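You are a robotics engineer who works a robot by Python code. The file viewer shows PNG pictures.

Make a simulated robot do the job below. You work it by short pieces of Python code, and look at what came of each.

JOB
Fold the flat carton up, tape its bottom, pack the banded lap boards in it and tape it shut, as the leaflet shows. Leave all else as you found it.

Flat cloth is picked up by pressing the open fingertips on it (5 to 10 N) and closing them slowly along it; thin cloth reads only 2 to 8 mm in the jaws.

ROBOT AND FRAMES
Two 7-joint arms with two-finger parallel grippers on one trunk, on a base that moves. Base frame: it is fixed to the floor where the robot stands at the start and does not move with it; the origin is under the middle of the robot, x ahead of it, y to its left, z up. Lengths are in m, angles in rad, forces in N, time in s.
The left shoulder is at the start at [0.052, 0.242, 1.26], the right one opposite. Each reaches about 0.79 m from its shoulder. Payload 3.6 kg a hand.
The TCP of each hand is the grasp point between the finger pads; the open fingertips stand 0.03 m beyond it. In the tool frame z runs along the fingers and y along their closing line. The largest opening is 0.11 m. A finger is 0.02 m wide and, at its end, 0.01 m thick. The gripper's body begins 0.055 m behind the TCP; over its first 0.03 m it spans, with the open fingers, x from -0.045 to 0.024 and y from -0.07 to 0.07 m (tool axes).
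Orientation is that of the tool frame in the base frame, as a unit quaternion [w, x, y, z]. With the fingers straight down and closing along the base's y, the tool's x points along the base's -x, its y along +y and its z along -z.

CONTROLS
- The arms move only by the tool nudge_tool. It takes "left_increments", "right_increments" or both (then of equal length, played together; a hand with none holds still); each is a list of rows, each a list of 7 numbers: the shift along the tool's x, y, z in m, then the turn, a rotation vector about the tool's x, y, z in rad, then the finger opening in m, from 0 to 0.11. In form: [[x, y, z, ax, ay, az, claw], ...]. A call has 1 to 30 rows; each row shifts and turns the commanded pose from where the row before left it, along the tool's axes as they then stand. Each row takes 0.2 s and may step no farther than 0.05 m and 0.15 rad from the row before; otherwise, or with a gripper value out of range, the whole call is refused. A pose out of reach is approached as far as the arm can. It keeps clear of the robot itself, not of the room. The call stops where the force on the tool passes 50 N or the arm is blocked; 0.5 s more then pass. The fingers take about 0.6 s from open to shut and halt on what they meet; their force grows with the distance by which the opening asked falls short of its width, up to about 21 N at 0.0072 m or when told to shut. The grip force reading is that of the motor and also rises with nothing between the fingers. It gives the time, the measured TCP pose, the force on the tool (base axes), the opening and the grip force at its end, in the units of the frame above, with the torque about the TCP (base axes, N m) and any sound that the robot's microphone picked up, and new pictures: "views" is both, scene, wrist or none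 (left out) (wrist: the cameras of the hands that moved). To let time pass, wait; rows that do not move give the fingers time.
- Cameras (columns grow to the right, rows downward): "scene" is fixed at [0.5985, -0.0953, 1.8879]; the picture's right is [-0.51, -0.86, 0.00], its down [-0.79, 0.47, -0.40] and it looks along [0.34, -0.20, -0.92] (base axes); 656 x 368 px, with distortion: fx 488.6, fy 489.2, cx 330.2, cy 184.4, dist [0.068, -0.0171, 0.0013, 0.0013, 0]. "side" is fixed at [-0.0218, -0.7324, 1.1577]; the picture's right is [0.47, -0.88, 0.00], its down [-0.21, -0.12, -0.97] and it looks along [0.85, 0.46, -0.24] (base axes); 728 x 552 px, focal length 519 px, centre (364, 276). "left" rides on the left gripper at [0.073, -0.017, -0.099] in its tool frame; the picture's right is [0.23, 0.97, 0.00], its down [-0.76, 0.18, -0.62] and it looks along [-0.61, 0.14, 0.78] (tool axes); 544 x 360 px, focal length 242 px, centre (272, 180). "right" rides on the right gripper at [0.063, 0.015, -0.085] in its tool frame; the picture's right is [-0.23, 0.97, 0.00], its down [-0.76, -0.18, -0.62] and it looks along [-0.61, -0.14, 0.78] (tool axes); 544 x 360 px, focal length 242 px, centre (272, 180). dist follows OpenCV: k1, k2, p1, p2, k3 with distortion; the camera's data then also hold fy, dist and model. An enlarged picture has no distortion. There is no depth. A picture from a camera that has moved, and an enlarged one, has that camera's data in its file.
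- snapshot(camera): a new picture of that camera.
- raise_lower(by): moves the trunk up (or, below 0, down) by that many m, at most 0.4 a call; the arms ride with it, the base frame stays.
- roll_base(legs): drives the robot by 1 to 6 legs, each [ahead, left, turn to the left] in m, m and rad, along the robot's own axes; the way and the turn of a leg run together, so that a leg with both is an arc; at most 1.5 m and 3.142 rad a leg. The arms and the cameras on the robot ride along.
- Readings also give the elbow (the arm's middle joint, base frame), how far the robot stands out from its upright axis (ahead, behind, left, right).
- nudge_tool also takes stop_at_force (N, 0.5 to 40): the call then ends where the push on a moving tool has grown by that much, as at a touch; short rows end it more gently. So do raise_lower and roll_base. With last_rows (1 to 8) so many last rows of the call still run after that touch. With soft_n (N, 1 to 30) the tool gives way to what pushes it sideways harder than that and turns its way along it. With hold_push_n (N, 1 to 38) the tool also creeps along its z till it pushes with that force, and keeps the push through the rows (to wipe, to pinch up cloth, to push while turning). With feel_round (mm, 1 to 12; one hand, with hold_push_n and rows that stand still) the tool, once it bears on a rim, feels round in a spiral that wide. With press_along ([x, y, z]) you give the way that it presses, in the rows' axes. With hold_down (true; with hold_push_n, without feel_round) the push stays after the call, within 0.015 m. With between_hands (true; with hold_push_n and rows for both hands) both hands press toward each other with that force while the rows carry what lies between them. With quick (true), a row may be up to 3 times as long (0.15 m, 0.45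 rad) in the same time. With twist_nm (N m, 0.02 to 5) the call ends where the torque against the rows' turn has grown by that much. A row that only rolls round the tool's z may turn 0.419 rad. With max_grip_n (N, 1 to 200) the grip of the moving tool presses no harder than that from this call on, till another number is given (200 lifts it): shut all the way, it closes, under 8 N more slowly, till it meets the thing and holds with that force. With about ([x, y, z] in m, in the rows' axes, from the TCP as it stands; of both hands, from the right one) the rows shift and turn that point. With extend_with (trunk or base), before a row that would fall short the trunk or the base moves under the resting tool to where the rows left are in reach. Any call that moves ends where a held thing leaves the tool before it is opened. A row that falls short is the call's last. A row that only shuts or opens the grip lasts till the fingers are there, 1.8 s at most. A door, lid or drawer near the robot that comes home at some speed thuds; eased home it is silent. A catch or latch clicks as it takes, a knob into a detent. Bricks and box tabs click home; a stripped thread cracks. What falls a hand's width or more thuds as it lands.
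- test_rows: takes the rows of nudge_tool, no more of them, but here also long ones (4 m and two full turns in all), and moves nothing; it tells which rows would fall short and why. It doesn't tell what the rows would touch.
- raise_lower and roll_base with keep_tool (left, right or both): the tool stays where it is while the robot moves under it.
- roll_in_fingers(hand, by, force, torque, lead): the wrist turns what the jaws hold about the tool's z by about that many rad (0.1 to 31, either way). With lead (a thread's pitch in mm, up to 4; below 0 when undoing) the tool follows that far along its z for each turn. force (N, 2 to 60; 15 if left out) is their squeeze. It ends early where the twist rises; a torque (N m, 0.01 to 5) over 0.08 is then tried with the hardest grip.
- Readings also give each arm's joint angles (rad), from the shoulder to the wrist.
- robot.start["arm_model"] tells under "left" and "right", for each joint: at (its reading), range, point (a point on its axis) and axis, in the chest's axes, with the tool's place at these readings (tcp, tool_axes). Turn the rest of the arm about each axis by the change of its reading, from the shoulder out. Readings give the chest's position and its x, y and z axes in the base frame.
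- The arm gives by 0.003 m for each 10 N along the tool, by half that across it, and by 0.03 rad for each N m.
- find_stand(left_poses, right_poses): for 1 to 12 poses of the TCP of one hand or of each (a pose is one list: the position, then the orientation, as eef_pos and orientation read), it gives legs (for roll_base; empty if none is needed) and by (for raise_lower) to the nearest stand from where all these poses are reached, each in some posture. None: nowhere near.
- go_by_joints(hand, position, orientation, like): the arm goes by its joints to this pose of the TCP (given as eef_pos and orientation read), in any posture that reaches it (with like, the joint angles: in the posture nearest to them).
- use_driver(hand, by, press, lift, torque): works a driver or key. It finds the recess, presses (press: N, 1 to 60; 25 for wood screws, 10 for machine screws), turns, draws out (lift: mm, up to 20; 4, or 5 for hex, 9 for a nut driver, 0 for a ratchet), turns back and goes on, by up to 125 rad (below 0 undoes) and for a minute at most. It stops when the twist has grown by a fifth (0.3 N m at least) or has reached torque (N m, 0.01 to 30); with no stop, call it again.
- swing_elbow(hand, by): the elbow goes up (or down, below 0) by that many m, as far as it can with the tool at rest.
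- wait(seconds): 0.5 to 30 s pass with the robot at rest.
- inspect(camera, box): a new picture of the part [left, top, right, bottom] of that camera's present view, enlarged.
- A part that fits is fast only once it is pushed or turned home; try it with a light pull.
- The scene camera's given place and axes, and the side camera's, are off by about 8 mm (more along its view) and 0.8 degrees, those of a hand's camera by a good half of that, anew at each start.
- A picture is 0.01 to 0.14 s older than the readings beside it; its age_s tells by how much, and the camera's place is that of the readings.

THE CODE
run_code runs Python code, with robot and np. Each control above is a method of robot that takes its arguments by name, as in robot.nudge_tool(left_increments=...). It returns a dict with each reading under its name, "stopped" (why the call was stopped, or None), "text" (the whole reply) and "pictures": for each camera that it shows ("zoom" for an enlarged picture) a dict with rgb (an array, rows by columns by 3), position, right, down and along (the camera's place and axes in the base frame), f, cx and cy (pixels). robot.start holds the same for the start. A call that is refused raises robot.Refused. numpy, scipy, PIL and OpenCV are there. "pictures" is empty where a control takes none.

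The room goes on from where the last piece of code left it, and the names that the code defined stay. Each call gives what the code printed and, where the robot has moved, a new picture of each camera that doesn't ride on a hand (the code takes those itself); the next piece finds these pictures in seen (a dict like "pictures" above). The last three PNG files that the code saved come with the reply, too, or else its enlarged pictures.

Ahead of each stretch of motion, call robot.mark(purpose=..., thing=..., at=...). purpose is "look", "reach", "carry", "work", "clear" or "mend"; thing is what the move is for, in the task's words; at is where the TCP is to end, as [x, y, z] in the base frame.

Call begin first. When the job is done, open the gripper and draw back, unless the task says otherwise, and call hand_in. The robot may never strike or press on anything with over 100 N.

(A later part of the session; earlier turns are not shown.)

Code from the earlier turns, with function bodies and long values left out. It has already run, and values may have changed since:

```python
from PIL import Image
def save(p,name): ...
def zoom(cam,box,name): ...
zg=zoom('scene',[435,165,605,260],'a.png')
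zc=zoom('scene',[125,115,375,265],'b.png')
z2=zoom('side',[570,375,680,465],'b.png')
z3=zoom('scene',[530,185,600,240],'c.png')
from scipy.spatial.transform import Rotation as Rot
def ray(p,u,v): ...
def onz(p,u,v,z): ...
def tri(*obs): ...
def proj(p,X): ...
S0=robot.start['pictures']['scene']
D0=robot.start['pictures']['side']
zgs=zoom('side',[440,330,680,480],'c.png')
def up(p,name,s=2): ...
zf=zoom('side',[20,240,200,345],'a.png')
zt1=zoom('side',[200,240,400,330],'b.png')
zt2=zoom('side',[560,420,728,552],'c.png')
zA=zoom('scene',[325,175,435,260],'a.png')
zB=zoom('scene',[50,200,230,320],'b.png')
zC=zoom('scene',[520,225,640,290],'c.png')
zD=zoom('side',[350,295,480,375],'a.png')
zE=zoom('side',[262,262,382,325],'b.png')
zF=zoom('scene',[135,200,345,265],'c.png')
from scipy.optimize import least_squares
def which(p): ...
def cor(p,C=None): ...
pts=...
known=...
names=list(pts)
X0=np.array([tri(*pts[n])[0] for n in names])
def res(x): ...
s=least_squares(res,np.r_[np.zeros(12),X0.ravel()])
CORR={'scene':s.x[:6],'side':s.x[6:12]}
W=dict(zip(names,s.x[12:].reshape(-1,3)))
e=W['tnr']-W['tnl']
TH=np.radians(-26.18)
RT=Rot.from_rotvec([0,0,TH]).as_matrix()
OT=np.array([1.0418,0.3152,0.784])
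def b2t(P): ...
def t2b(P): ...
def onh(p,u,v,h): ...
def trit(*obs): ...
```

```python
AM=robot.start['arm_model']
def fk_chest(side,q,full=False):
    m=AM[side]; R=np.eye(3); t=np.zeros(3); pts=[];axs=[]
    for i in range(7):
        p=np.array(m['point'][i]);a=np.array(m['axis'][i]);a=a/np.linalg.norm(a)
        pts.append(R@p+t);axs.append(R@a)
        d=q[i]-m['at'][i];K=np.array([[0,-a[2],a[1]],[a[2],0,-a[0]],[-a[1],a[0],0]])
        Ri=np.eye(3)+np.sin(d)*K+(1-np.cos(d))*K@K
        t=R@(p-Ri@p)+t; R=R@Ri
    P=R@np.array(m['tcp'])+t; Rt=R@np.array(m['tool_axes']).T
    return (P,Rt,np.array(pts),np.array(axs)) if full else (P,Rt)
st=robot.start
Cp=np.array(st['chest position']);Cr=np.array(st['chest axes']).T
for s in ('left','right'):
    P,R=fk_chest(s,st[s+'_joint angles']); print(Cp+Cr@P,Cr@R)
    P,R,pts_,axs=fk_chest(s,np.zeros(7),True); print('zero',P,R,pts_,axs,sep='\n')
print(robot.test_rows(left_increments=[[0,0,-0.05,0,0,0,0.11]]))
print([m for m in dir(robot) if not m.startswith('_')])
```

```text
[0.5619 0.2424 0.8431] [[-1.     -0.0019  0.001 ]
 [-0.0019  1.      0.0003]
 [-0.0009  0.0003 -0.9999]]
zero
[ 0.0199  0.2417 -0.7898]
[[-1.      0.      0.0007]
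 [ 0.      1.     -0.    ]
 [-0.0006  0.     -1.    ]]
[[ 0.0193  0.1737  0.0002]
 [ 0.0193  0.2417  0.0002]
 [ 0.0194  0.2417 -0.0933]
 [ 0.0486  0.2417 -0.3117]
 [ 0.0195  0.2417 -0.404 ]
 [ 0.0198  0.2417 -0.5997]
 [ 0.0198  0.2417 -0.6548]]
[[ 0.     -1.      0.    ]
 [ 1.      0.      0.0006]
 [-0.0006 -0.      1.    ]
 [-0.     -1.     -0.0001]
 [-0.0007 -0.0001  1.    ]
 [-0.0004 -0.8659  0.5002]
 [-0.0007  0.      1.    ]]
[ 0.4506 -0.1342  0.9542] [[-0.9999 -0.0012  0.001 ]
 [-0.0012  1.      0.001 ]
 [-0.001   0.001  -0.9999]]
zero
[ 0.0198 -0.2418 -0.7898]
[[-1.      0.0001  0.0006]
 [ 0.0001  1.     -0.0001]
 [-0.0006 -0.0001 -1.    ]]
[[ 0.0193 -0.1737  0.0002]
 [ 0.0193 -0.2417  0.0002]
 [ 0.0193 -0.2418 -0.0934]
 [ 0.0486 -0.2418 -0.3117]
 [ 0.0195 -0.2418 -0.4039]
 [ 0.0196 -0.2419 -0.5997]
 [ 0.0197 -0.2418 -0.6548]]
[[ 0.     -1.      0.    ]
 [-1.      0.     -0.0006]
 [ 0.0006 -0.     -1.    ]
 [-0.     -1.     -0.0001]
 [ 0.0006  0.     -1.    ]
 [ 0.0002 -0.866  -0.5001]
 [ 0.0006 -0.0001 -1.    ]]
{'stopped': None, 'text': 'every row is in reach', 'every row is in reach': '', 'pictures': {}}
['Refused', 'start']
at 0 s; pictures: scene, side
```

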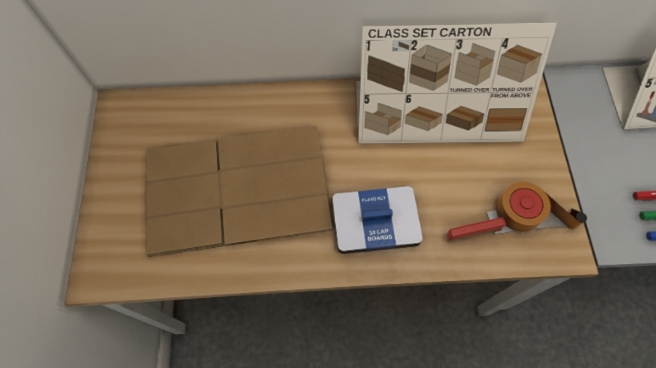

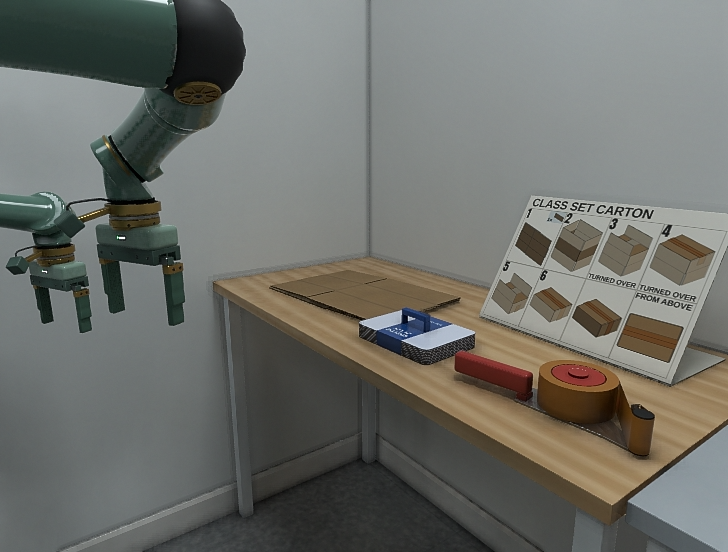

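```python
def unit(v): v=np.array(v,float); return v/np.linalg.norm(v)
def Rzx(z,x):
    z=unit(z); x=np.array(x,float); x=unit(x-z*(x@z)); return np.c_[x,np.cross(z,x),z]
def Rzy(z,y):
    z=unit(z); y=np.array(y,float); y=unit(y-z*(y@z)); return np.c_[np.cross(y,z),y,z]
def rot(ax,deg): return Rot.from_rotvec(unit(ax)*np.radians(deg)).as_matrix()
RNG={s:np.array(AM[s]['range']) for s in AM}
def ik(side,P,R,q0,it=80,pref=None):
    q=np.array(q0,float); lo,hi=RNG[side].T; mid=(lo+hi)/2 if pref is None else pref
    for k in range(it):
        p,r,pts,axs=fk_chest(side,q,True)
        e=np.r_[P-p,0.3*Rot.from_matrix(R@r.T).as_rotvec()]
        J=np.vstack([np.cross(axs,p-pts).T,0.3*axs.T])
        Ji=J.T@np.linalg.inv(J@J.T+1e-4*np.eye(6))
        g=-(q-mid)/((hi-lo)/2)**2*0.15*(k<it-15)
        dq=Ji@e+(np.eye(7)-Ji@J)@g
        n=np.abs(dq).max()
        if n>0.3: dq*=0.3/n
        q=np.clip(q+dq,lo+0.03,hi-0.03)
    p,r,pts,axs=fk_chest(side,q,True)
    return q,np.linalg.norm(P-p)+0.3*np.linalg.norm(Rot.from_matrix(R@r.T).as_rotvec()),pts
def chestT(xr,yr,hd=0,dz=0):
    Rh=rot([0,0,1],hd); return np.array([xr,yr,0])+Rh@np.array([0.035,0,0])+[0,0,1.262+dz-0.784], Rh@rot([0,1,0],5.1)
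def chain(side,poses,ch,q0,verbose=True):
    cp,cr=ch; q=np.array(q0); out=[]
    for P,R in poses:
        q,e,pts=ik(side,cr.T@(np.array(P)-cp),cr.T@R,q,it=50)
        el=cp+cr@pts[3]; wr=cp+cr@pts[5]; sh=cp+cr@pts[1]
        out.append((q,e,el,wr))
        if verbose: print(np.round(q,2),'err %.3f'%e,'elb',np.round(el,2),'wr',np.round(wr,2),'d %.2f'%np.linalg.norm(wr-sh))
    return out
Z=np.array([0,0,1.])
def gunpose(c,psi,s,z,th,gam,ag=-0.195,ng=0.028,flip=1):
    u=np.array([-np.cos(np.radians(psi)),np.sin(np.radians(psi)),0]); t=np.radians(th)
    a=-u*np.cos(t)-Z*np.sin(t); n=-u*np.sin(t)+Z*np.cos(t); w=-np.cross(a,n)
    P=np.array([c[0],c[1],0])+s*u+z*Z+ag*a+ng*n
    g=np.radians(gam); return P,Rzy(w*np.cos(g)+a*np.sin(g),flip*n)
def tapepath(c,psi,top,gam,flip):
    return [gunpose(c,psi,s,top+z,th,gam,flip=flip) for s,z,th in [(-.145,-.04,95),(-.13,.014,90),(0,.014,75),(.13,.014,55),(.145,-.04,45),(.145,-.04,70)]]
qR=np.array(st['right_joint angles']);qL=np.array(st['left_joint angles'])
for psi in (0,30,60):
  for gam in (0,30):
    for flip in (1,-1):
        print('psi',psi,'gam',gam,'flip',flip)
        chain('right',tapepath((0.17,-0.45),psi,0.19,gam,flip),chestT(-0.30,-0.55,0,0.1),qR)
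```

```text
8 -0.2  -1.09  0.06 -0.87  1.49 -2.29] err 0.079 elb [ 0.04 -0.7   0.48] wr [ 0.3  -0.66  0.37] d 0.60
[ 1.35 -0.22 -1.08  0.06 -0.93  1.52 -2.3 ] err 0.022 elb [ 0.04 -0.7   0.5 ] wr [ 0.31 -0.65  0.41] d 0.60
[-1.12 -0.37 -2.1   0.06 -2.41  0.68 -2.97] err 1.655 elb [-0.51 -0.66  0.49] wr [-0.77 -0.56  0.39] d 0.60
[-0.97 -0.37 -2.5   0.06 -2.81  1.97 -2.97] err 1.645 elb [-0.5  -0.66  0.46] wr [-0.74 -0.56  0.32] d 0.60
[-0.02 -0.37 -2.54  0.06 -2.75  2.83 -2.97] err 1.382 elb [-0.3  -0.66  0.3 ] wr [-0.32 -0.56  0.03] d 0.60
[ 0.99 -0.37 -1.95  0.06 -2.15  2.83 -2.97] err 0.727 elb [-0.03 -0.65  0.39] wr [ 0.18 -0.56  0.23] d 0.60
psi 0 gam 0 flip -1
[ 1.11 -0.08 -0.67  0.47 -1.35  1.47 -2.97] err 0.755 elb [ 0.03 -0.75  0.43] wr [ 0.3  -0.66  0.37] d 0.60
[ 1.24 -0.19 -0.55  0.26 -1.48  1.48 -2.97] err 0.724 elb [ 0.04 -0.72  0.48] wr [ 0.31 -0.64  0.4 ] d 0.60
[ 0.69  0.21 -0.79  1.63 -1.57  0.92 -2.97] err 0.535 elb [-0.05 -0.84  0.33] wr [ 0.15 -0.64  0.4 ] d 0.46
[ 0.86  0.55 -1.55  2.23 -2.83  0.14 -2.97] err 0.118 elb [-0.05 -0.93  0.37] wr [-0.05 -0.64  0.38] d 0.32
[ 0.61  0.54 -1.57  2.12 -2.83  0.01 -2.97] err 0.226 elb [-0.11 -0.93  0.33] wr [-0.09 -0.64  0.31] d 0.34
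[ 0.88  0.54 -1.59  2.05 -2.83 -0.07 -2.97] err 0.003 elb [-0.04 -0.93  0.38] wr [-0.02 -0.64  0.34] d 0.36
psi 0 gam 30 flip 1
[ 1.42 -0.25 -1.34  0.06 -1.15  1.41 -1.95] err 0.063 elb [ 0.04 -0.69  0.51] wr [ 0.32 -0.63  0.45] d 0.60
[ 1.49 -0.22 -1.3   0.16 -1.25  1.4  -1.87] err 0.004 elb [ 0.05 -0.7   0.54] wr [ 0.32 -0.62  0.49] d 0.60
[-1.12 -0.37 -1.87  0.06 -2.17  0.45 -2.97] err 1.619 elb [-0.51 -0.65  0.49] wr [-0.77 -0.56  0.39] d 0.60
[-0.89 -0.37 -2.46  0.06 -2.78  1.73 -2.97] err 1.681 elb [-0.49 -0.66  0.44] wr [-0.71 -0.56  0.28] d 0.60
[ 0.09 -0.37 -2.54  0.06 -2.77  2.78 -2.97] err 1.329 elb [-0.27 -0.66  0.29] wr [-0.26 -0.56  0.02] d 0.60
[ 1.15 -0.37 -2.07  0.06 -2.28  2.83 -2.97] err 0.704 elb [-0.01 -0.65  0.43] wr [ 0.24 -0.56  0.3 ] d 0.60
psi 0 gam 30 flip -1
[ 1.37 -0.16 -1.12  0.27 -1.4   1.39 -2.97] err 0.655 elb [ 0.05 -0.72  0.5 ] wr [ 0.32 -0.63  0.44] d 0.60
[ 1.42 -0.14 -1.05  0.37 -1.53  1.36 -2.97] err 0.579 elb [ 0.05 -0.72  0.52] wr [ 0.32 -0.62  0.49] d 0.60
[ 1.88  0.3  -2.11  1.81 -2.01 -0.   -2.89] err 0.000 elb [ 0.06 -0.86  0.63] wr [ 0.12 -0.61  0.49] d 0.42
[ 1.67  0.19 -2.04  2.48 -2.83  1.31 -2.48] err 0.331 elb [ 0.07 -0.83  0.57] wr [-0.11 -0.61  0.47] d 0.25
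[ 1.7  -0.37 -2.54  2.48 -2.83  2.74 -1.55] err 0.881 elb [ 0.04 -0.66  0.56] wr [-0.19 -0.63  0.39] d 0.25
[ 1.95 -0.37 -2.54  2.46 -2.83  2.7  -0.36] err 1.021 elb [ 0.03 -0.66  0.64] wr [-0.14 -0.63  0.41] d 0.26
psi 30 gam 0 flip 1
[ 0.91  0.27 -0.93  1.08 -0.82  0.53 -1.75] err 0.000 elb [-0.01 -0.85  0.38] wr [ 0.24 -0.71  0.34] d 0.55
[ 0.99  0.39 -1.07  1.38 -0.92  0.28 -1.43] err 0.000 elb [-0.   -0.89  0.4 ] wr [ 0.21 -0.69  0.4 ] d 0.50
[ 1.15  0.41 -1.59  1.9  -0.49 -0.55 -1.57] err 0.000 elb [ 0.01 -0.89  0.43] wr [ 0.05 -0.6   0.4 ] d 0.40
[ 0.88  0.05 -1.73  2.01 -0.37 -1.07 -2.1 ] err 0.000 elb [-0.03 -0.78  0.35] wr [-0.11 -0.51  0.38] d 0.37
[ 0.64  0.01 -1.77  1.8  -0.7  -0.94 -2.23] err 0.000 elb [-0.09 -0.77  0.31] wr [-0.15 -0.48  0.31] d 0.42
[ 0.74  0.15 -1.62  1.93 -0.54 -0.81 -1.92] err 0.000 elb [-0.06 -0.81  0.33] wr [-0.09 -0.52  0.34] d 0.39
psi 30 gam 0 flip -1
[ 1.18  0.36 -1.52  1.08 -2.57 -0.49 -2.2 ] err 0.000 elb [ 0.02 -0.88  0.44] wr [ 0.24 -0.71  0.34] d 0.55
[ 1.22  0.46 -1.47  1.38 -2.51 -0.23 -2.46] err 0.000 elb [ 0.02 -0.9   0.46] wr [ 0.21 -0.69  0.4 ] d 0.50
[ 0.68  0.29 -1.06  1.91 -2.83  0.42 -2.97] err 0.098 elb [-0.06 -0.86  0.33] wr [ 0.05 -0.6   0.4 ] d 0.40
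[ 2.35 -0.37 -2.27  2.37 -2.83  1.98 -1.29] err 0.622 elb [-0.02 -0.66  0.74] wr [-0.11 -0.57  0.48] d 0.28
[ 1.8  -0.37 -2.54  2.06 -2.83  2.83 -1.55] err 1.016 elb [ 0.04 -0.66  0.59] wr [-0.09 -0.56  0.35] d 0.36
[ 2.02 -0.37 -2.54  2.21 -2.83  2.7  -0.88] err 0.936 elb [ 0.03 -0.66  0.66] wr [-0.08 -0.59  0.4 ] d 0.32
psi 30 gam 30 flip 1
[ 1.28  0.36 -1.37  1.16 -1.52  0.61 -0.71] err 0.000 elb [ 0.04 -0.87  0.47] wr [ 0.26 -0.69  0.44] d 0.53
[ 1.39  0.43 -1.42  1.43 -1.86  0.61 -0.29] err 0.000 elb [ 0.04 -0.89  0.5 ] wr [ 0.22 -0.67  0.49] d 0.49
[ 1.45  0.3  -1.64  1.99 -2.83  1.04  0.59] err 0.087 elb [ 0.05 -0.86  0.51] wr [ 0.04 -0.57  0.49] d 0.38
[ 2.34 -0.37 -2.11  2.11 -2.83  1.56  1.55] err 0.284 elb [-0.02 -0.66  0.74] wr [-0.09 -0.49  0.51] d 0.35
[ 2.05 -0.37 -2.25  2.05 -2.83  2.03  1.38] err 0.547 elb [ 0.02 -0.66  0.67] wr [-0.08 -0.5   0.44] d 0.36
[ 2.26 -0.37 -2.29  2.12 -2.83  1.39  1.96] err 0.325 elb [-0.   -0.66  0.72] wr [-0.06 -0.52  0.47] d 0.35
psi 30 gam 30 flip -1
[ 1.26  0.36 -1.33  1.17 -1.57  0.63 -2.97] err 0.261 elb [ 0.04 -0.87  0.47] wr [ 0.26 -0.69  0.44] d 0.53
[ 1.62  0.42 -1.77  1.43 -1.57  0.35 -2.97] err 0.111 elb [ 0.05 -0.89  0.56] wr [ 0.22 -0.67  0.49] d 0.49
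[ 1.59  0.29 -1.78  2.   -2.83  0.98 -2.36] err 0.092 elb [ 0.06 -0.85  0.55] wr [ 0.04 -0.57  0.49] d 0.37
[ 2.34 -0.37 -2.11  2.11 -2.83  1.56 -1.58] err 0.285 elb [-0.02 -0.66  0.74] wr [-0.09 -0.49  0.51] d 0.35
[ 2.06 -0.37 -2.25  2.06 -2.83  2.03 -1.75] err 0.548 elb [ 0.02 -0.66  0.67] wr [-0.08 -0.5   0.45] d 0.36
[ 2.27 -0.37 -2.29  2.12 -2.83  1.39 -1.17] err 0.329 elb [-0.   -0.66  0.72] wr [-0.06 -0.52  0.47] d 0.34
psi 60 gam 0 flip 1
[ 0.83  0.62 -1.27  1.77 -0.65 -0.64 -1.16] err 0.000 elb [-0.06 -0.95  0.38] wr [ 0.1  -0.71  0.34] d 0.43
[ 0.92  0.6  -1.27  1.93 -0.33 -0.81 -1.45] err 0.000 elb [-0.04 -0.94  0.4 ] wr [ 0.08 -0.68  0.4 ] d 0.39
[ 0.87  0.15 -1.43  1.89 -0.28 -1.27 -1.72] err 0.000 elb [-0.02 -0.81  0.36] wr [-0.01 -0.52  0.4 ] d 0.40
[ 0.73 -0.37 -1.59  1.39 -0.44 -1.42 -1.95] err 0.027 elb [-0.08 -0.65  0.35] wr [-0.1  -0.36  0.37] d 0.50
[ 0.52 -0.37 -1.59  1.03 -0.8  -1.24 -1.99] err 0.146 elb [-0.13 -0.65  0.32] wr [-0.1  -0.37  0.25] d 0.55
[ 0.6  -0.3  -1.49  1.41 -0.65 -1.24 -1.75] err 0.000 elb [-0.1  -0.67  0.32] wr [-0.09 -0.38  0.34] d 0.50
psi 60 gam 0 flip -1
[ 2.2  -0.37 -2.54  2.05 -2.83  1.65  0.03] err 0.442 elb [ 0.01 -0.66  0.7 ] wr [-0.01 -0.56  0.43] d 0.36
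[ 2.36 -0.37 -2.54  2.11 -2.83  1.64 -0.03] err 0.388 elb [-0.01 -0.66  0.74] wr [-0.   -0.57  0.47] d 0.35
[ 2.31 -0.37 -2.54  2.03 -2.83  1.87 -0.72] err 0.459 elb [-0.   -0.66  0.73] wr [ 0.01 -0.56  0.46] d 0.37
[ 2.17 -0.37 -2.36  1.77 -2.83  2.1  -1.51] err 0.637 elb [ 0.01 -0.66  0.7 ] wr [ 0.02 -0.48  0.47] d 0.43
[ 1.78 -0.37 -2.54  1.62 -2.83  2.44 -1.91] err 0.851 elb [ 0.04 -0.66  0.59] wr [ 0.02 -0.5   0.35] d 0.46
[ 2.01 -0.37 -2.5   1.79 -2.83  2.22 -1.25] err 0.688 elb [ 0.03 -0.66  0.65] wr [ 0.02 -0.52  0.4 ] d 0.42
psi 60 gam 30 flip 1
[ 0.98  0.61 -1.16  1.86 -2.83  0.96  0.59] err 0.068 elb [-0.03 -0.95  0.42] wr [ 0.13 -0.7   0.44] d 0.41
[ 1.48  0.6  -1.63  1.97 -2.83  1.08  0.96] err 0.088 elb [ 0.02 -0.94  0.53] wr [ 0.1  -0.67  0.5 ] d 0.38
[ 2.18 -0.28 -2.26  1.89 -2.83  1.28  1.7 ] err 0.015 elb [ 0.02 -0.68  0.71] wr [ 0.   -0.49  0.49] d 0.40
[ 1.88 -0.37 -2.05  1.43 -2.83  1.9   0.97] err 0.363 elb [ 0.03 -0.65  0.63] wr [ 0.03 -0.4   0.49] d 0.49
[ 1.64 -0.37 -2.28  1.3  -2.83  2.14  0.85] err 0.592 elb [ 0.04 -0.66  0.55] wr [ 0.06 -0.43  0.38] d 0.51
[ 1.82 -0.37 -2.14  1.5  -2.83  1.66  1.33] err 0.270 elb [ 0.03 -0.66  0.61] wr [ 0.02 -0.41  0.45] d 0.48
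psi 60 gam 30 flip -1
[ 1.17  0.65 -1.41  1.86 -2.83  0.88 -2.3 ] err 0.075 elb [-0.01 -0.96  0.46] wr [ 0.13 -0.7   0.44] d 0.41
[ 1.62  0.59 -1.79  1.97 -2.83  1.02 -2.02] err 0.088 elb [ 0.03 -0.94  0.56] wr [ 0.1  -0.67  0.5 ] d 0.38
[ 2.2  -0.3  -2.27  1.89 -2.83  1.26 -1.41] err 0.010 elb [ 0.01 -0.68  0.71] wr [ 0.   -0.49  0.49] d 0.40
[ 1.88 -0.37 -2.05  1.43 -2.83  1.9  -2.17] err 0.363 elb [ 0.03 -0.65  0.63] wr [ 0.03 -0.4   0.49] d 0.49
[ 1.64 -0.37 -2.28  1.3  -2.83  2.14 -2.29] err 0.592 elb [ 0.04 -0.66  0.55] wr [ 0.06 -0.43  0.38] d 0.51
[ 1.82 -0.37 -2.14  1.5  -2.83  1.66 -1.81] err 0.270 elb [ 0.03 -0.66  0.61] wr [ 0.02 -0.41  0.45] d 0.48
at 0 s; pictures: none, as the robot has not moved
```

```python
from scipy.spatial.transform import Slerp
LAST={'r':robot.start}
def q2R(q): return Rot.from_quat([q[1],q[2],q[3],q[0]]).as_matrix()
def R2q(R): x,y,z,w=Rot.from_matrix(R).as_quat(); return [float(w),float(x),float(y),float(z)]
def meas(h,r=None):
    r=r or LAST['r']; return b2t(r[h+'_eef_pos']),RT.T@q2R(r[h+'_orientation'])
def basepose(r=None):
    x,y,a=(r or LAST['r'])['robot x, y, heading']; p=b2t([x,y,OT[2]]); return np.array([p[0],p[1],np.degrees(a-TH)])
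def relocate(P,R,frm,to):
    # pose given for a robot standing at frm -> same robot-relative pose for robot at to
    M=rot(Z,to[2]-frm[2]); return np.array([to[0],to[1],0])+M@(np.array(P)-[frm[0],frm[1],0]),M@R
def inc(P0,R0,P1,R1,g):
    return [float(v) for v in np.r_[R0.T@(P1-P0),Rot.from_matrix(R0.T@R1).as_rotvec(),min(max(g,0),0.11)]]
def rows_of(start,poses):
    P0,R0=start; out=[]
    for P,R,g in poses:
        P=np.array(P,float); out.append(inc(P0,R0,P,R,g)); P0,R0=P,R
    return out
def test(left=None,right=None,stand=None):
    kw={}
    for h,ps in (('left',left),('right',right)):
        if ps is None: continue
        if stand is not None: ps=[(*relocate(p[0],p[1],stand,basepose()),0.05) for p in ps]
        else: ps=[(p[0],p[1],0.05) for p in ps]
        kw[h+'_increments']=rows_of(meas(h),ps)
    try: t=robot.test_rows(**kw)['text']
    except robot.Refused as e: t='REFUSED '+str(e)
    print(t); return t
dC=unit([0.9963,0.0857,0]); lC=np.cross(Z,dC)
def Rhook(phi): return Rzx(dC*np.cos(np.radians(phi))-Z*np.sin(np.radians(phi)),lC)
HP=np.array([0.1138,-0.3344,0])+0.027*lC
STAND=np.array([-0.35,-0.56,0])
g0=0.03
def tcp_from(pt,R,loc): return np.array(pt,float)-R@np.array(loc,float)
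Lseq=[(tcp_from(HP-0.05*dC+0.07*Z,Rhook(45),[0,-g0/2,0.03]),Rhook(45)),(tcp_from(HP+0.007*Z,Rhook(45),[0,-g0/2,0.03]),Rhook(45)),(HP+0.012*dC+0.055*Z,Rhook(28)),
      (np.array([0.17,-0.33,0.2]),Rhook(50)),(np.array([0.26,-0.42,0.285]),Rhook(90)),(np.array([0.26,-0.52,0.285]),rot(Z,-30)@Rhook(90))]
Rdown=lambda yaw: rot(Z,yaw)@Rzx([0,0,-1],[-1,0,0])
Rseq=[(np.array([0.15,-0.49,0.12]),Rdown(5)),(np.array([0.16,-0.49,0.035]),Rdown(5))]
test(left=Lseq,stand=STAND); test(right=Rseq,stand=STAND)
chain('left',Lseq,chestT(*STAND),qL);chain('right',Rseq,chestT(*STAND),qR)
zq=zoom('side',[295,285,335,310],'a.png')
print(basepose())
```

```text
every row is in reach
right hand would fall short: row 2 (row 2: joint 2 at its end (1 is at the shoulder); short by 0.011 m and 0.0 rad; the last pose is in reach with the trunk moved by -0.1 m; with extend_with the robot looks for a place from which the rows are in reach)
[ 0.5   0.99 -1.2   2.21  0.35 -1.47  0.32] err 0.000 elb [-0.21 -0.07  0.3 ] wr [-0.08 -0.32  0.24] d 0.32
[ 0.39  0.81 -1.03  1.88  0.23 -1.21  0.09] err 0.000 elb [-0.21 -0.11  0.26] wr [-0.03 -0.32  0.17] d 0.40
[ 0.24  0.73 -0.89  1.81 -0.27 -1.04  0.18] err 0.000 elb [-0.24 -0.13  0.23] wr [-0.04 -0.32  0.14] d 0.42
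[ 0.74  0.75 -0.87  2.02  0.92 -1.73 -0.02] err 0.000 elb [-0.13 -0.12  0.29] wr [ 0.05 -0.34  0.35] d 0.37
[ 1.4   0.17 -0.94  0.91  1.85 -2.33 -0.05] err 0.000 elb [ 0.01 -0.29  0.41] wr [ 0.26 -0.42  0.48] d 0.56
[ 1.43 -0.17 -0.69  0.59  1.48 -2.28 -0.65] err 0.000 elb [ 0.01 -0.39  0.43] wr [ 0.26 -0.52  0.48] d 0.59
[ 1.48 -0.2  -1.94  0.87 -1.9   1.42 -2.55] err 0.000 elb [-0.   -0.71  0.41] wr [ 0.15 -0.49  0.31] d 0.57
[ 1.19 -0.37 -1.88  0.21 -1.95  1.34 -2.89] err 0.072 elb [-0.05 -0.66  0.34] wr [ 0.18 -0.53  0.22] d 0.60
[-0.8004 -0.7395 26.1227]
at 0 s; pictures: scene, side, a.png
```

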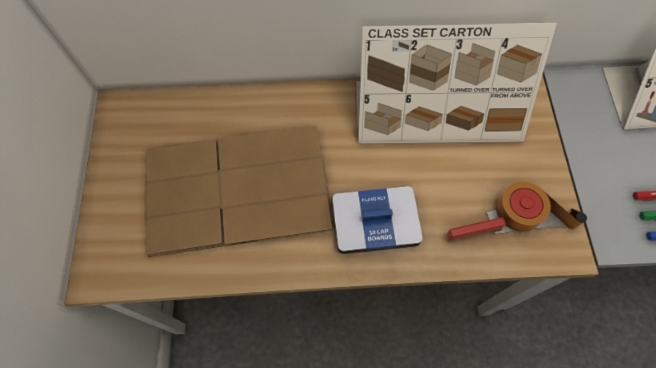

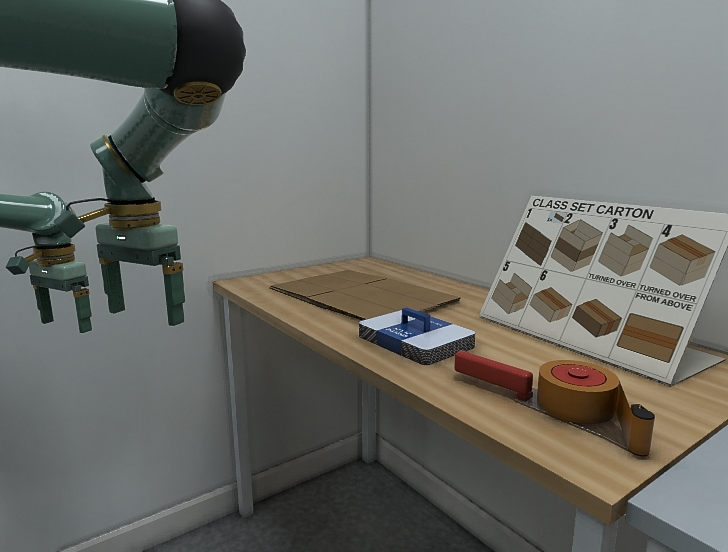

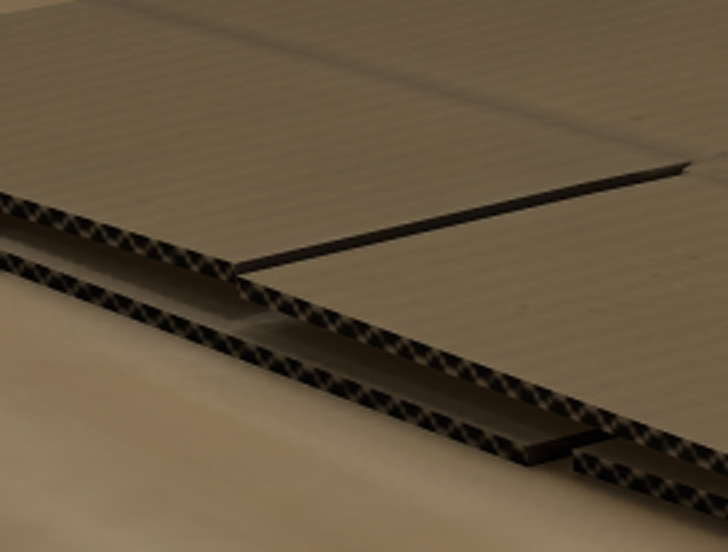

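```python
CMD={h:[*meas(h),0.11] for h in ('left','right')}
def show(r=None):
    r=r or LAST['r']
    print('t',r.get('time_s'),'stopped',r.get('stopped'))
    for h in ('left','right'):
        P,R=meas(h,r); e=R@Rot.from_matrix(R.T@CMD[h][1]).as_rotvec()
        print(h[0].upper(),'P',P,'dcmd',np.round((CMD[h][0]-P)*1000,1),np.round(np.degrees(e),1),'F',np.round(RT.T@r[h+'_force'],1),'T',np.round(RT.T@r[h+'_ft_torque'],2),'gap',r[h+'_finger_gap'],r[h+'_finger_force'])
        print('   q',np.round(r[h+'_joint angles'],2),'elb',np.round(b2t(r[h+'_elbow']),2))
    ex=[l for l in r['text'].split('\n') if not any(l.startswith(k) for k in ('time_s','left_','right_','trunk travel','robot x','chest','stands out'))]
    print('base',basepose(r),'out',r.get('stands out'),'chest',np.round(b2t(r['chest position']),3),ex)
def resync(h):
    P,R=meas(h); CMD[h][0]=P; CMD[h][1]=R
def lerp(a,b,t):
    return (np.array(a[0])*(1-t)+np.array(b[0])*t, a[1]@Rot.from_rotvec(t*Rot.from_matrix(a[1].T@b[1]).as_rotvec()).as_matrix(), a[2]*(1-t)+b[2]*t)
def fill(h,ws):
    out=[tuple(CMD[h])]
    for w in ws:
        P=out[-1][0] if w[0] is None else np.array(w[0],float)
        R=out[-1][1] if len(w)<2 or w[1] is None else w[1]
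        g=out[-1][2] if len(w)<3 or w[2] is None else w[2]
        out.append((P,R,g))
    return out
def plan(left=None,right=None,v=0.04,w=0.12,dense=False):
    W={h:fill(h,ws) for h,ws in (('left',left),('right',right)) if ws is not None}
    n=len(next(iter(W.values())))-1; assert all(len(x)==n+1 for x in W.values())
    vs=v if isinstance(v,(list,tuple)) else [v]*n
    L=[max(max(np.linalg.norm(x[i+1][0]-x[i][0])/vs[i],np.linalg.norm(Rot.from_matrix(x[i][1].T@x[i+1][1]).as_rotvec())/w) for x in W.values()) for i in range(n)]
    out={h:[] for h in W}
    if dense:
        S=np.r_[0,np.cumsum(np.maximum(L,1e-6))]; m=max(1,int(np.ceil(S[-1]-1e-6)))
        for s in np.linspace(0,S[-1],m+1)[1:]:
            i=min(np.searchsorted(S,s-1e-9)-1,n-1)
            for h in W: out[h].append(lerp(W[h][i],W[h][i+1],(s-S[i])/(S[i+1]-S[i])))
    else:
        for i in range(n):
            m=max(1,int(np.ceil(L[i]-1e-6)))
            for k in range(1,m+1):
                for h in W: out[h].append(lerp(W[h][i],W[h][i+1],k/m))
    return out
def play(pl,quiet=False,**kw):
    n=len(next(iter(pl.values()))); nc=int(np.ceil(n/30)); b=np.linspace(0,n,nc+1).round().astype(int)
    for c in range(nc):
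        args={h+'_increments':rows_of(CMD[h][:2],ps[b[c]:b[c+1]]) for h,ps in pl.items()}
        r=robot.nudge_tool(**args,**kw); LAST['r']=r; bad=bool(r['stopped'])
        for h,ps in pl.items():
            CMD[h]=list(ps[b[c+1]-1]); P,R=meas(h)
            far=np.linalg.norm(P-CMD[h][0])>0.012 or np.linalg.norm(Rot.from_matrix(R.T@CMD[h][1]).as_rotvec())>0.06
            if r['stopped'] or far:
                print('resync',h,'was off by',np.round((CMD[h][0]-P)*1000,1)); resync(h); bad=True
        if bad: break
    if not quiet: show()
    return r
def move(left=None,right=None,v=0.04,w=0.12,dense=False,quiet=False,**kw):
    return play(plan(left,right,v,w,dense),quiet,**kw)
def mark(purpose,thing,P): robot.mark(purpose=purpose,thing=thing,at=[float(x) for x in t2b(P)])
def Rpress(yaw,tilt): return rot(Z,yaw)@rot([0,1,0],-tilt)@Rdown(0)
RP=Rpress(30,30); PRESS=np.array([0.172,-0.485,0.012])
Rseq=[(PRESS+0.07*Z-0.05*RP[:,2],RP),(PRESS+0.005*Z-0.03*RP[:,2],RP)]
test(right=Rseq,stand=STAND)
Lpre=(tcp_from(HP-0.03*dC+0.05*Z,Rhook(45),[0,-g0/2,0.03]),Rhook(45))
lp=relocate(*Lpre,STAND,basepose()); rp=relocate(*Rseq[0],STAND,basepose())
print(Lpre[0],Rseq[0][0])
mark('reach','flat carton',lp[0])
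r=move(left=[(*lp,g0)],right=[(*rp,0.11)])
```

```text
every row is in reach
[ 0.071  -0.311   0.0818] [ 0.1503 -0.4975  0.1253]
t 3.3 stopped None
L P [-0.5314 -0.3327  0.082 ] dcmd [-0.6  2.1 -0.2] [ 0.2 -0.2  0.1] F [-0.   0.5  0. ] T [-0.02  0.01  0.01] gap 0.0305 0.1
   q [ 0.89  0.99 -1.65  2.11  0.35 -1.4   0.52] elb [-0.84 -0.22  0.34]
R P [-0.3787 -0.4632  0.1243] dcmd [-0.   0.1  1. ] [ 0.1 -0.1  0.2] F [-0.1 -0.5 -0.3] T [ 0.    0.04 -0.02] gap 0.11 0.1
   q [ 1.47  0.08 -1.95  1.47 -2.55  1.07 -2.21] elb [-0.37 -0.8   0.41]
base [-0.8004 -0.7395 26.1227] out [0.55, 0.322, 0.551, 0.307] chest [-0.767 -0.729  0.478] ["left joints allow a turn about the tool's z of: [4.014, -4.189]", "right joints allow a turn about the tool's z of: [5.585, -1.396]"]
at 3 s; pictures: scene, side
```

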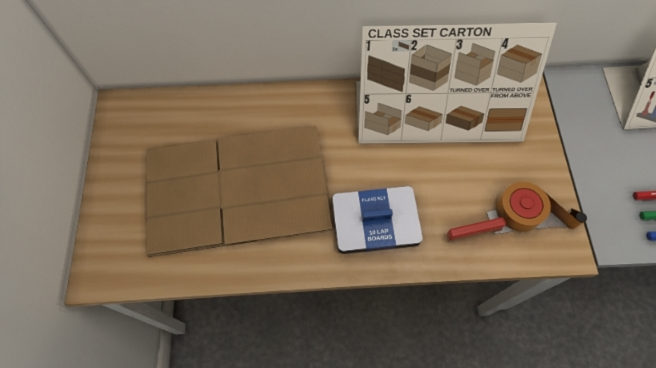

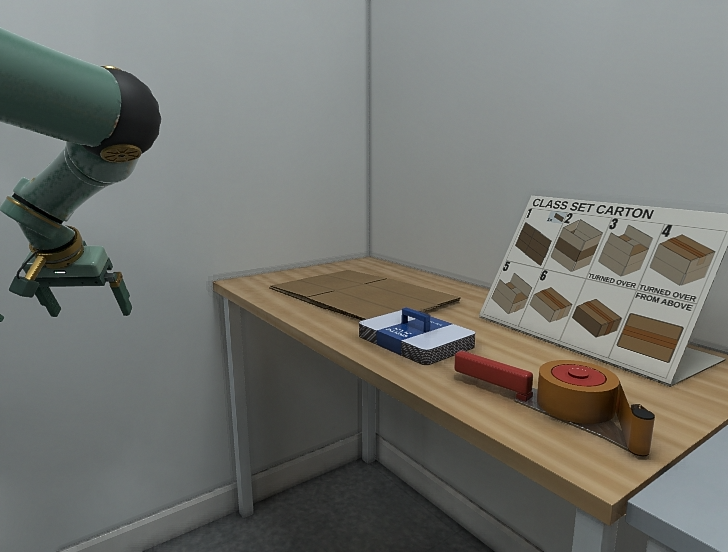

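```python
def did(r,sync=True):
    LAST['r']=r
    if sync:
        for h in ('left','right'): resync(h)
    show(); return r
mark('reach','flat carton',meas('left')[0])
r=did(robot.swing_elbow(hand='left',by=-0.12),sync=False)
def leg_to(tg):
    b=basepose(); d=rot(Z,-b[2])@np.array([tg[0]-b[0],tg[1]-b[1],0]); a=np.radians(tg[2]-b[2])
    V=np.eye(2) if abs(a)<1e-4 else np.array([[np.sin(a),-(1-np.cos(a))],[1-np.cos(a),np.sin(a)]])/a
    v=np.linalg.solve(V,d[:2]); return [float(v[0]),float(v[1]),float(a)]
print(leg_to(STAND))
```

```text
t 5.1 stopped None
L P [-0.5302 -0.3298  0.0814] dcmd [-1.9 -0.8  0.4] [ 0.2 -0.3 -0.1] F [-0.6  0.8  0.7] T [0.   0.   0.03] gap 0.0305 0.1
   q [ 0.02  0.66 -0.53  2.1   0.29 -1.33 -0.27] elb [-0.93 -0.34  0.22]
R P [-0.3779 -0.4623  0.1248] dcmd [-0.8 -0.7  0.5] [ 0.2 -0.2  0.2] F [0.4 0.1 0.2] T [-0.01 -0.    0.02] gap 0.11 0.0
   q [ 1.47  0.08 -1.95  1.47 -2.56  1.07 -2.21] elb [-0.37 -0.8   0.41]
base [-0.8004 -0.7395 26.1227] out [0.55, 0.322, 0.497, 0.307] chest [-0.767 -0.729  0.478] []
[0.4835398970861328, 0.07371042628405847, -0.45592719817211547]
at 5 s; pictures: scene, side
```

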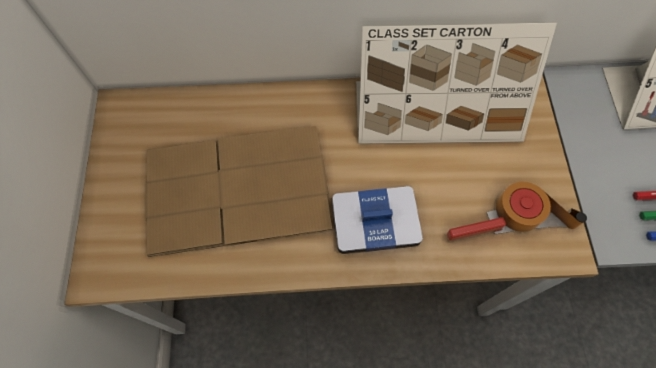

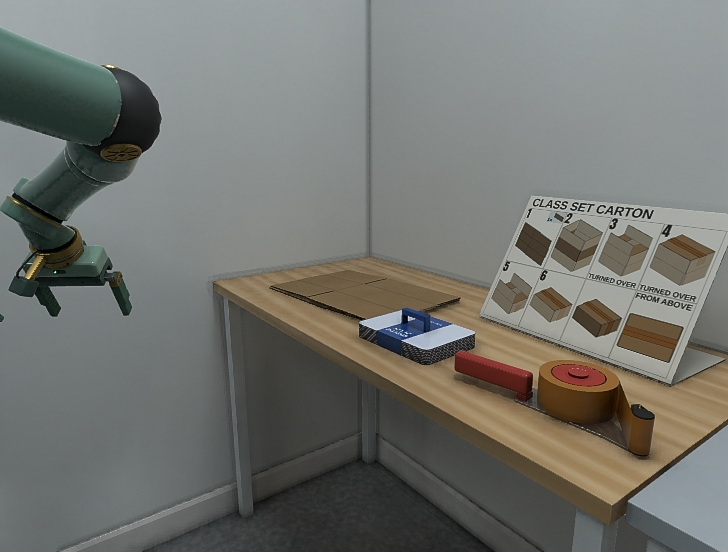

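```python
STAND=np.array([-0.35,-0.57,0])
mark('reach','flat carton',Lpre[0]+[0,-0.01,0])
r=did(robot.roll_base(legs=[leg_to(STAND)]))
Lc=robot.snapshot(camera='left')['pictures']['left']; up(Lc,'a.png')
Rc=robot.snapshot(camera='right')['pictures']['right']; up(Rc,'b.png')
```

```text
t 11.0 stopped None
L P [ 0.073  -0.3212  0.0834] dcmd [0. 0. 0.] [0. 0. 0.] F [-0.8  0.4  0.2] T [0.   0.01 0.  ] gap 0.0305 0.0
   q [ 0.02  0.66 -0.54  2.1   0.29 -1.33 -0.27] elb [-0.29 -0.15  0.22]
R P [ 0.1529 -0.5075  0.1249] dcmd [0. 0. 0.] [0. 0. 0.] F [ 0.1  0.  -0.2] T [-0.01 -0.05 -0.02] gap 0.11 0.1
   q [ 1.47  0.08 -1.95  1.47 -2.56  1.07 -2.21] elb [ 0.01 -0.82  0.41]
base [-0.3437 -0.5686  0.1104] out [0.549, 0.323, 0.497, 0.308] chest [-0.313 -0.573  0.478] []
at 11 s; pictures: scene, side, a.png, b.png
```

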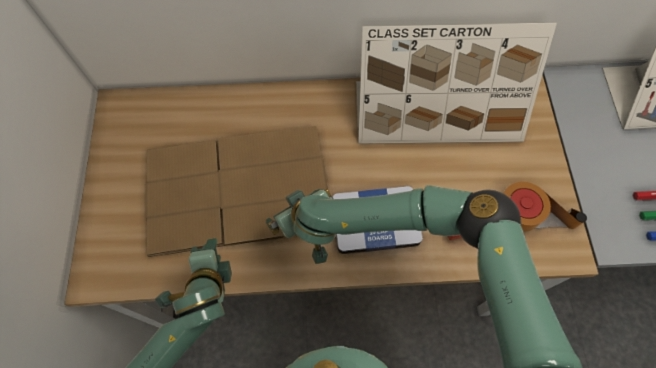

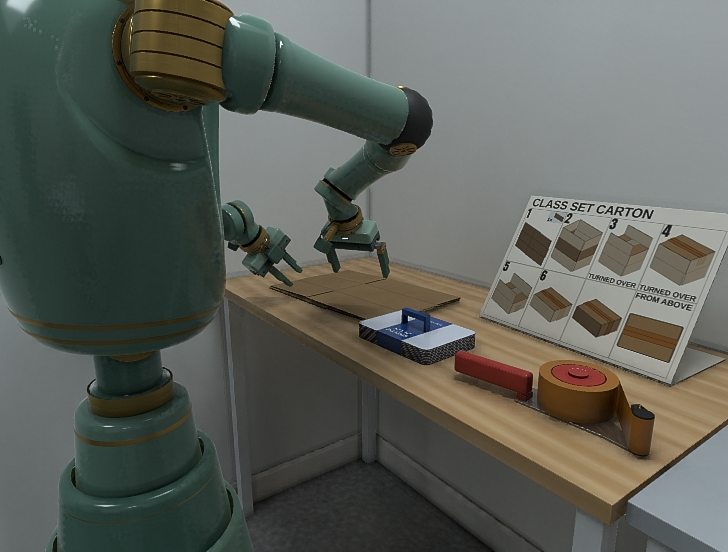

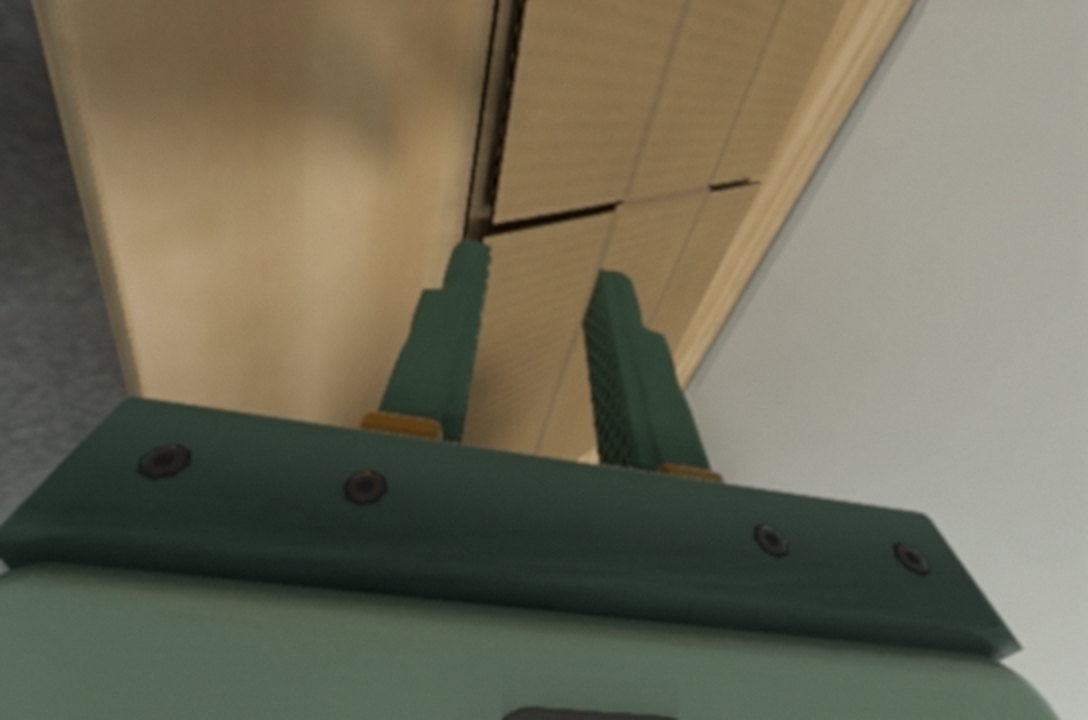

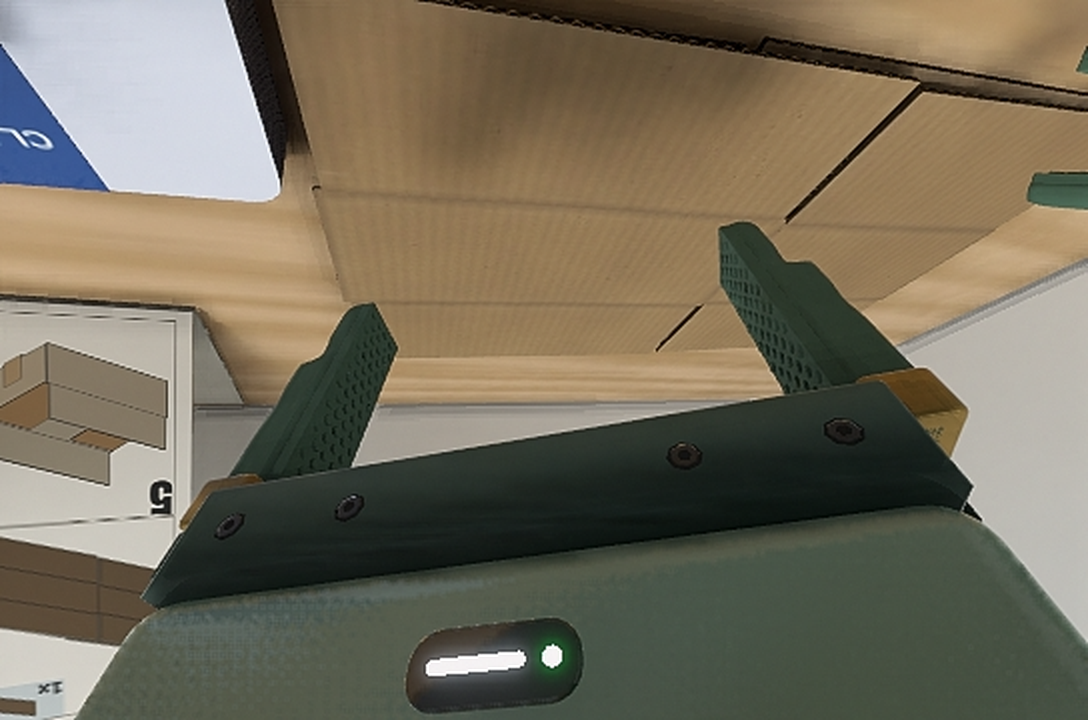

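```python
from PIL import ImageDraw
def tipbox(h,r=None):
    P,R=meas(h,r); g=(r or LAST['r'])[h+'_finger_gap']; out=[]
    for s in (-1,1):
        out.append([P+R@np.array([x,s*y,0.03]) for x,y in ((-.01,g/2),(.01,g/2),(.01,g/2+.01),(-.01,g/2+.01))])
    return out
def draw(p,name,polys=(),pts=(),s=1,col=(255,0,0)):
    im=Image.fromarray(np.asarray(p['rgb']).astype(np.uint8))
    if s!=1: im=im.resize((int(im.width*s),int(im.height*s)),Image.LANCZOS)
    d=ImageDraw.Draw(im); q=cor(p)
    for pl in polys:
        uv=[tuple(proj(q,t2b(X))*s) for X in pl]; d.line(uv+[uv[0]],fill=col,width=1)
    for X in pts:
        u,v=proj(q,t2b(X))*s; d.ellipse([u-2,v-2,u+2,v+2],outline=(0,255,255))
    im.save(name)
za=zoom('side',[255,235,400,315],'a.png'); draw(za,'a.png',tipbox('left')+tipbox('right'),s=1.5)
zb=zoom('scene',[185,175,345,270],'b.png'); draw(zb,'b.png',tipbox('left')+tipbox('right'),s=1.5)
zl=zoom('left',[170,70,350,190],'c.png'); draw(zl,'c.png',tipbox('left'),[b2t(W[n]) for n in ('sn','sni','sfi')],s=1.5)
print('R cam',onh(Rc,924/2,89/2,0.013),onh(Rc,787/2,221/2,0.013),'ref',b2t(W['sn']),b2t(W['sni']))
```

```text
R cam [ 0.1382 -0.3377  0.013 ] [ 0.2193 -0.3302  0.013 ] ref [ 0.1137 -0.3362  0.013 ] [ 0.1997 -0.3297  0.0136]
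at 11 s; pictures: a.png, b.png, c.png
```

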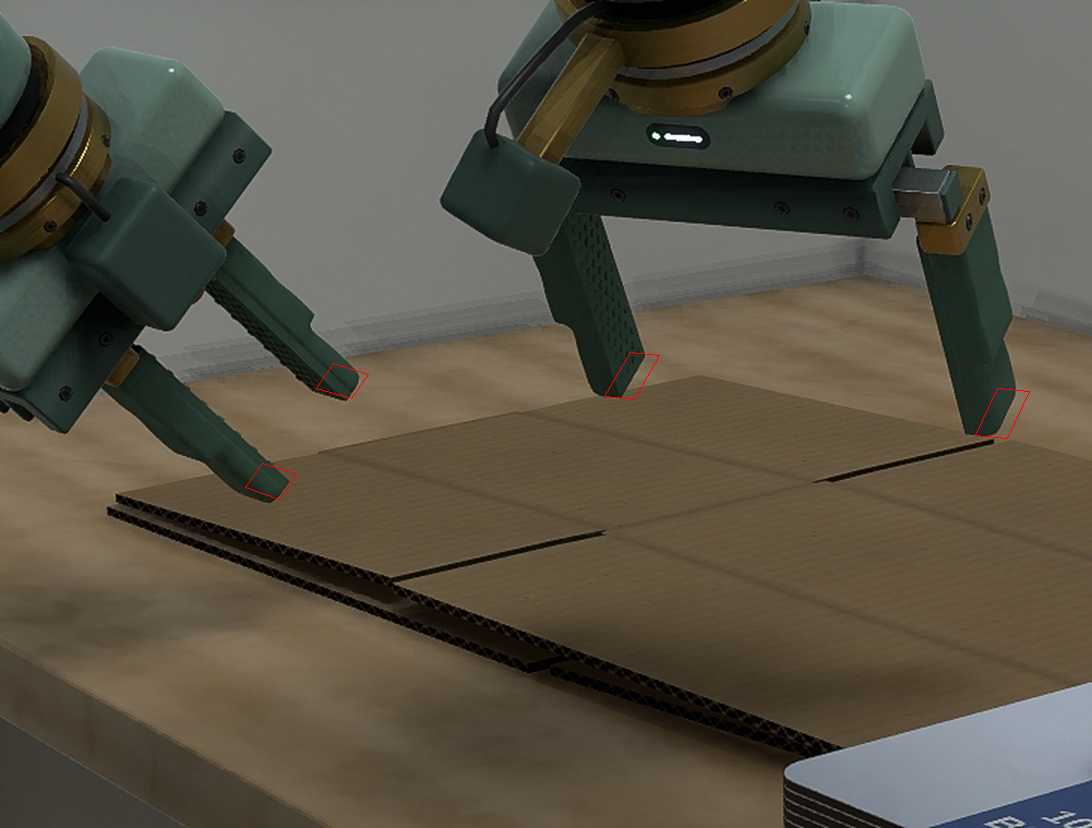

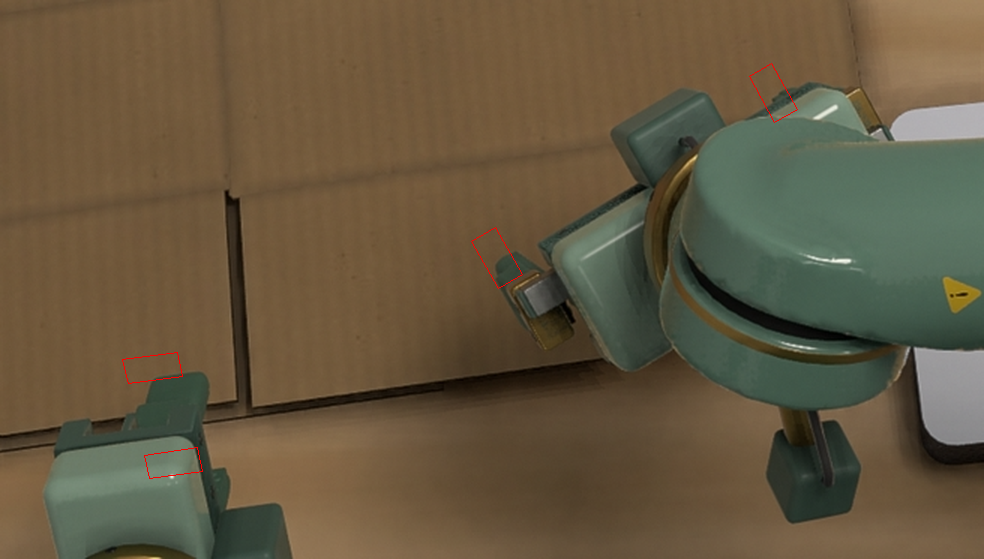

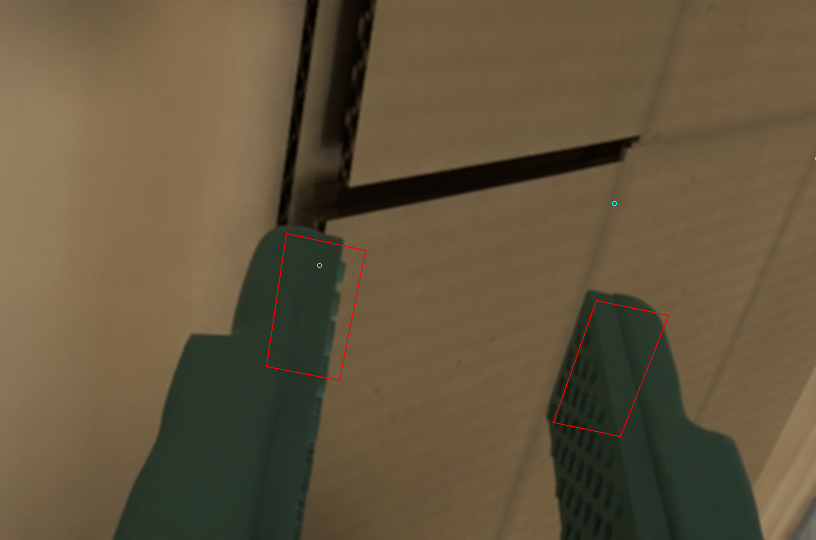

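```python
zr1=zoom('right',[340,10,500,140],'a.png'); draw(zr1,'a.png',tipbox('right'),s=1.5)
zr2=zoom('right',[130,70,370,200],'b.png'); draw(zr2,'b.png',tipbox('right'),s=1.5)
zl2=zoom('left',[280,60,400,180],'c.png'); draw(zl2,'c.png',s=1.5)
R11=LAST['r']
```

```text
at 11 s; pictures: a.png, b.png, c.png
```

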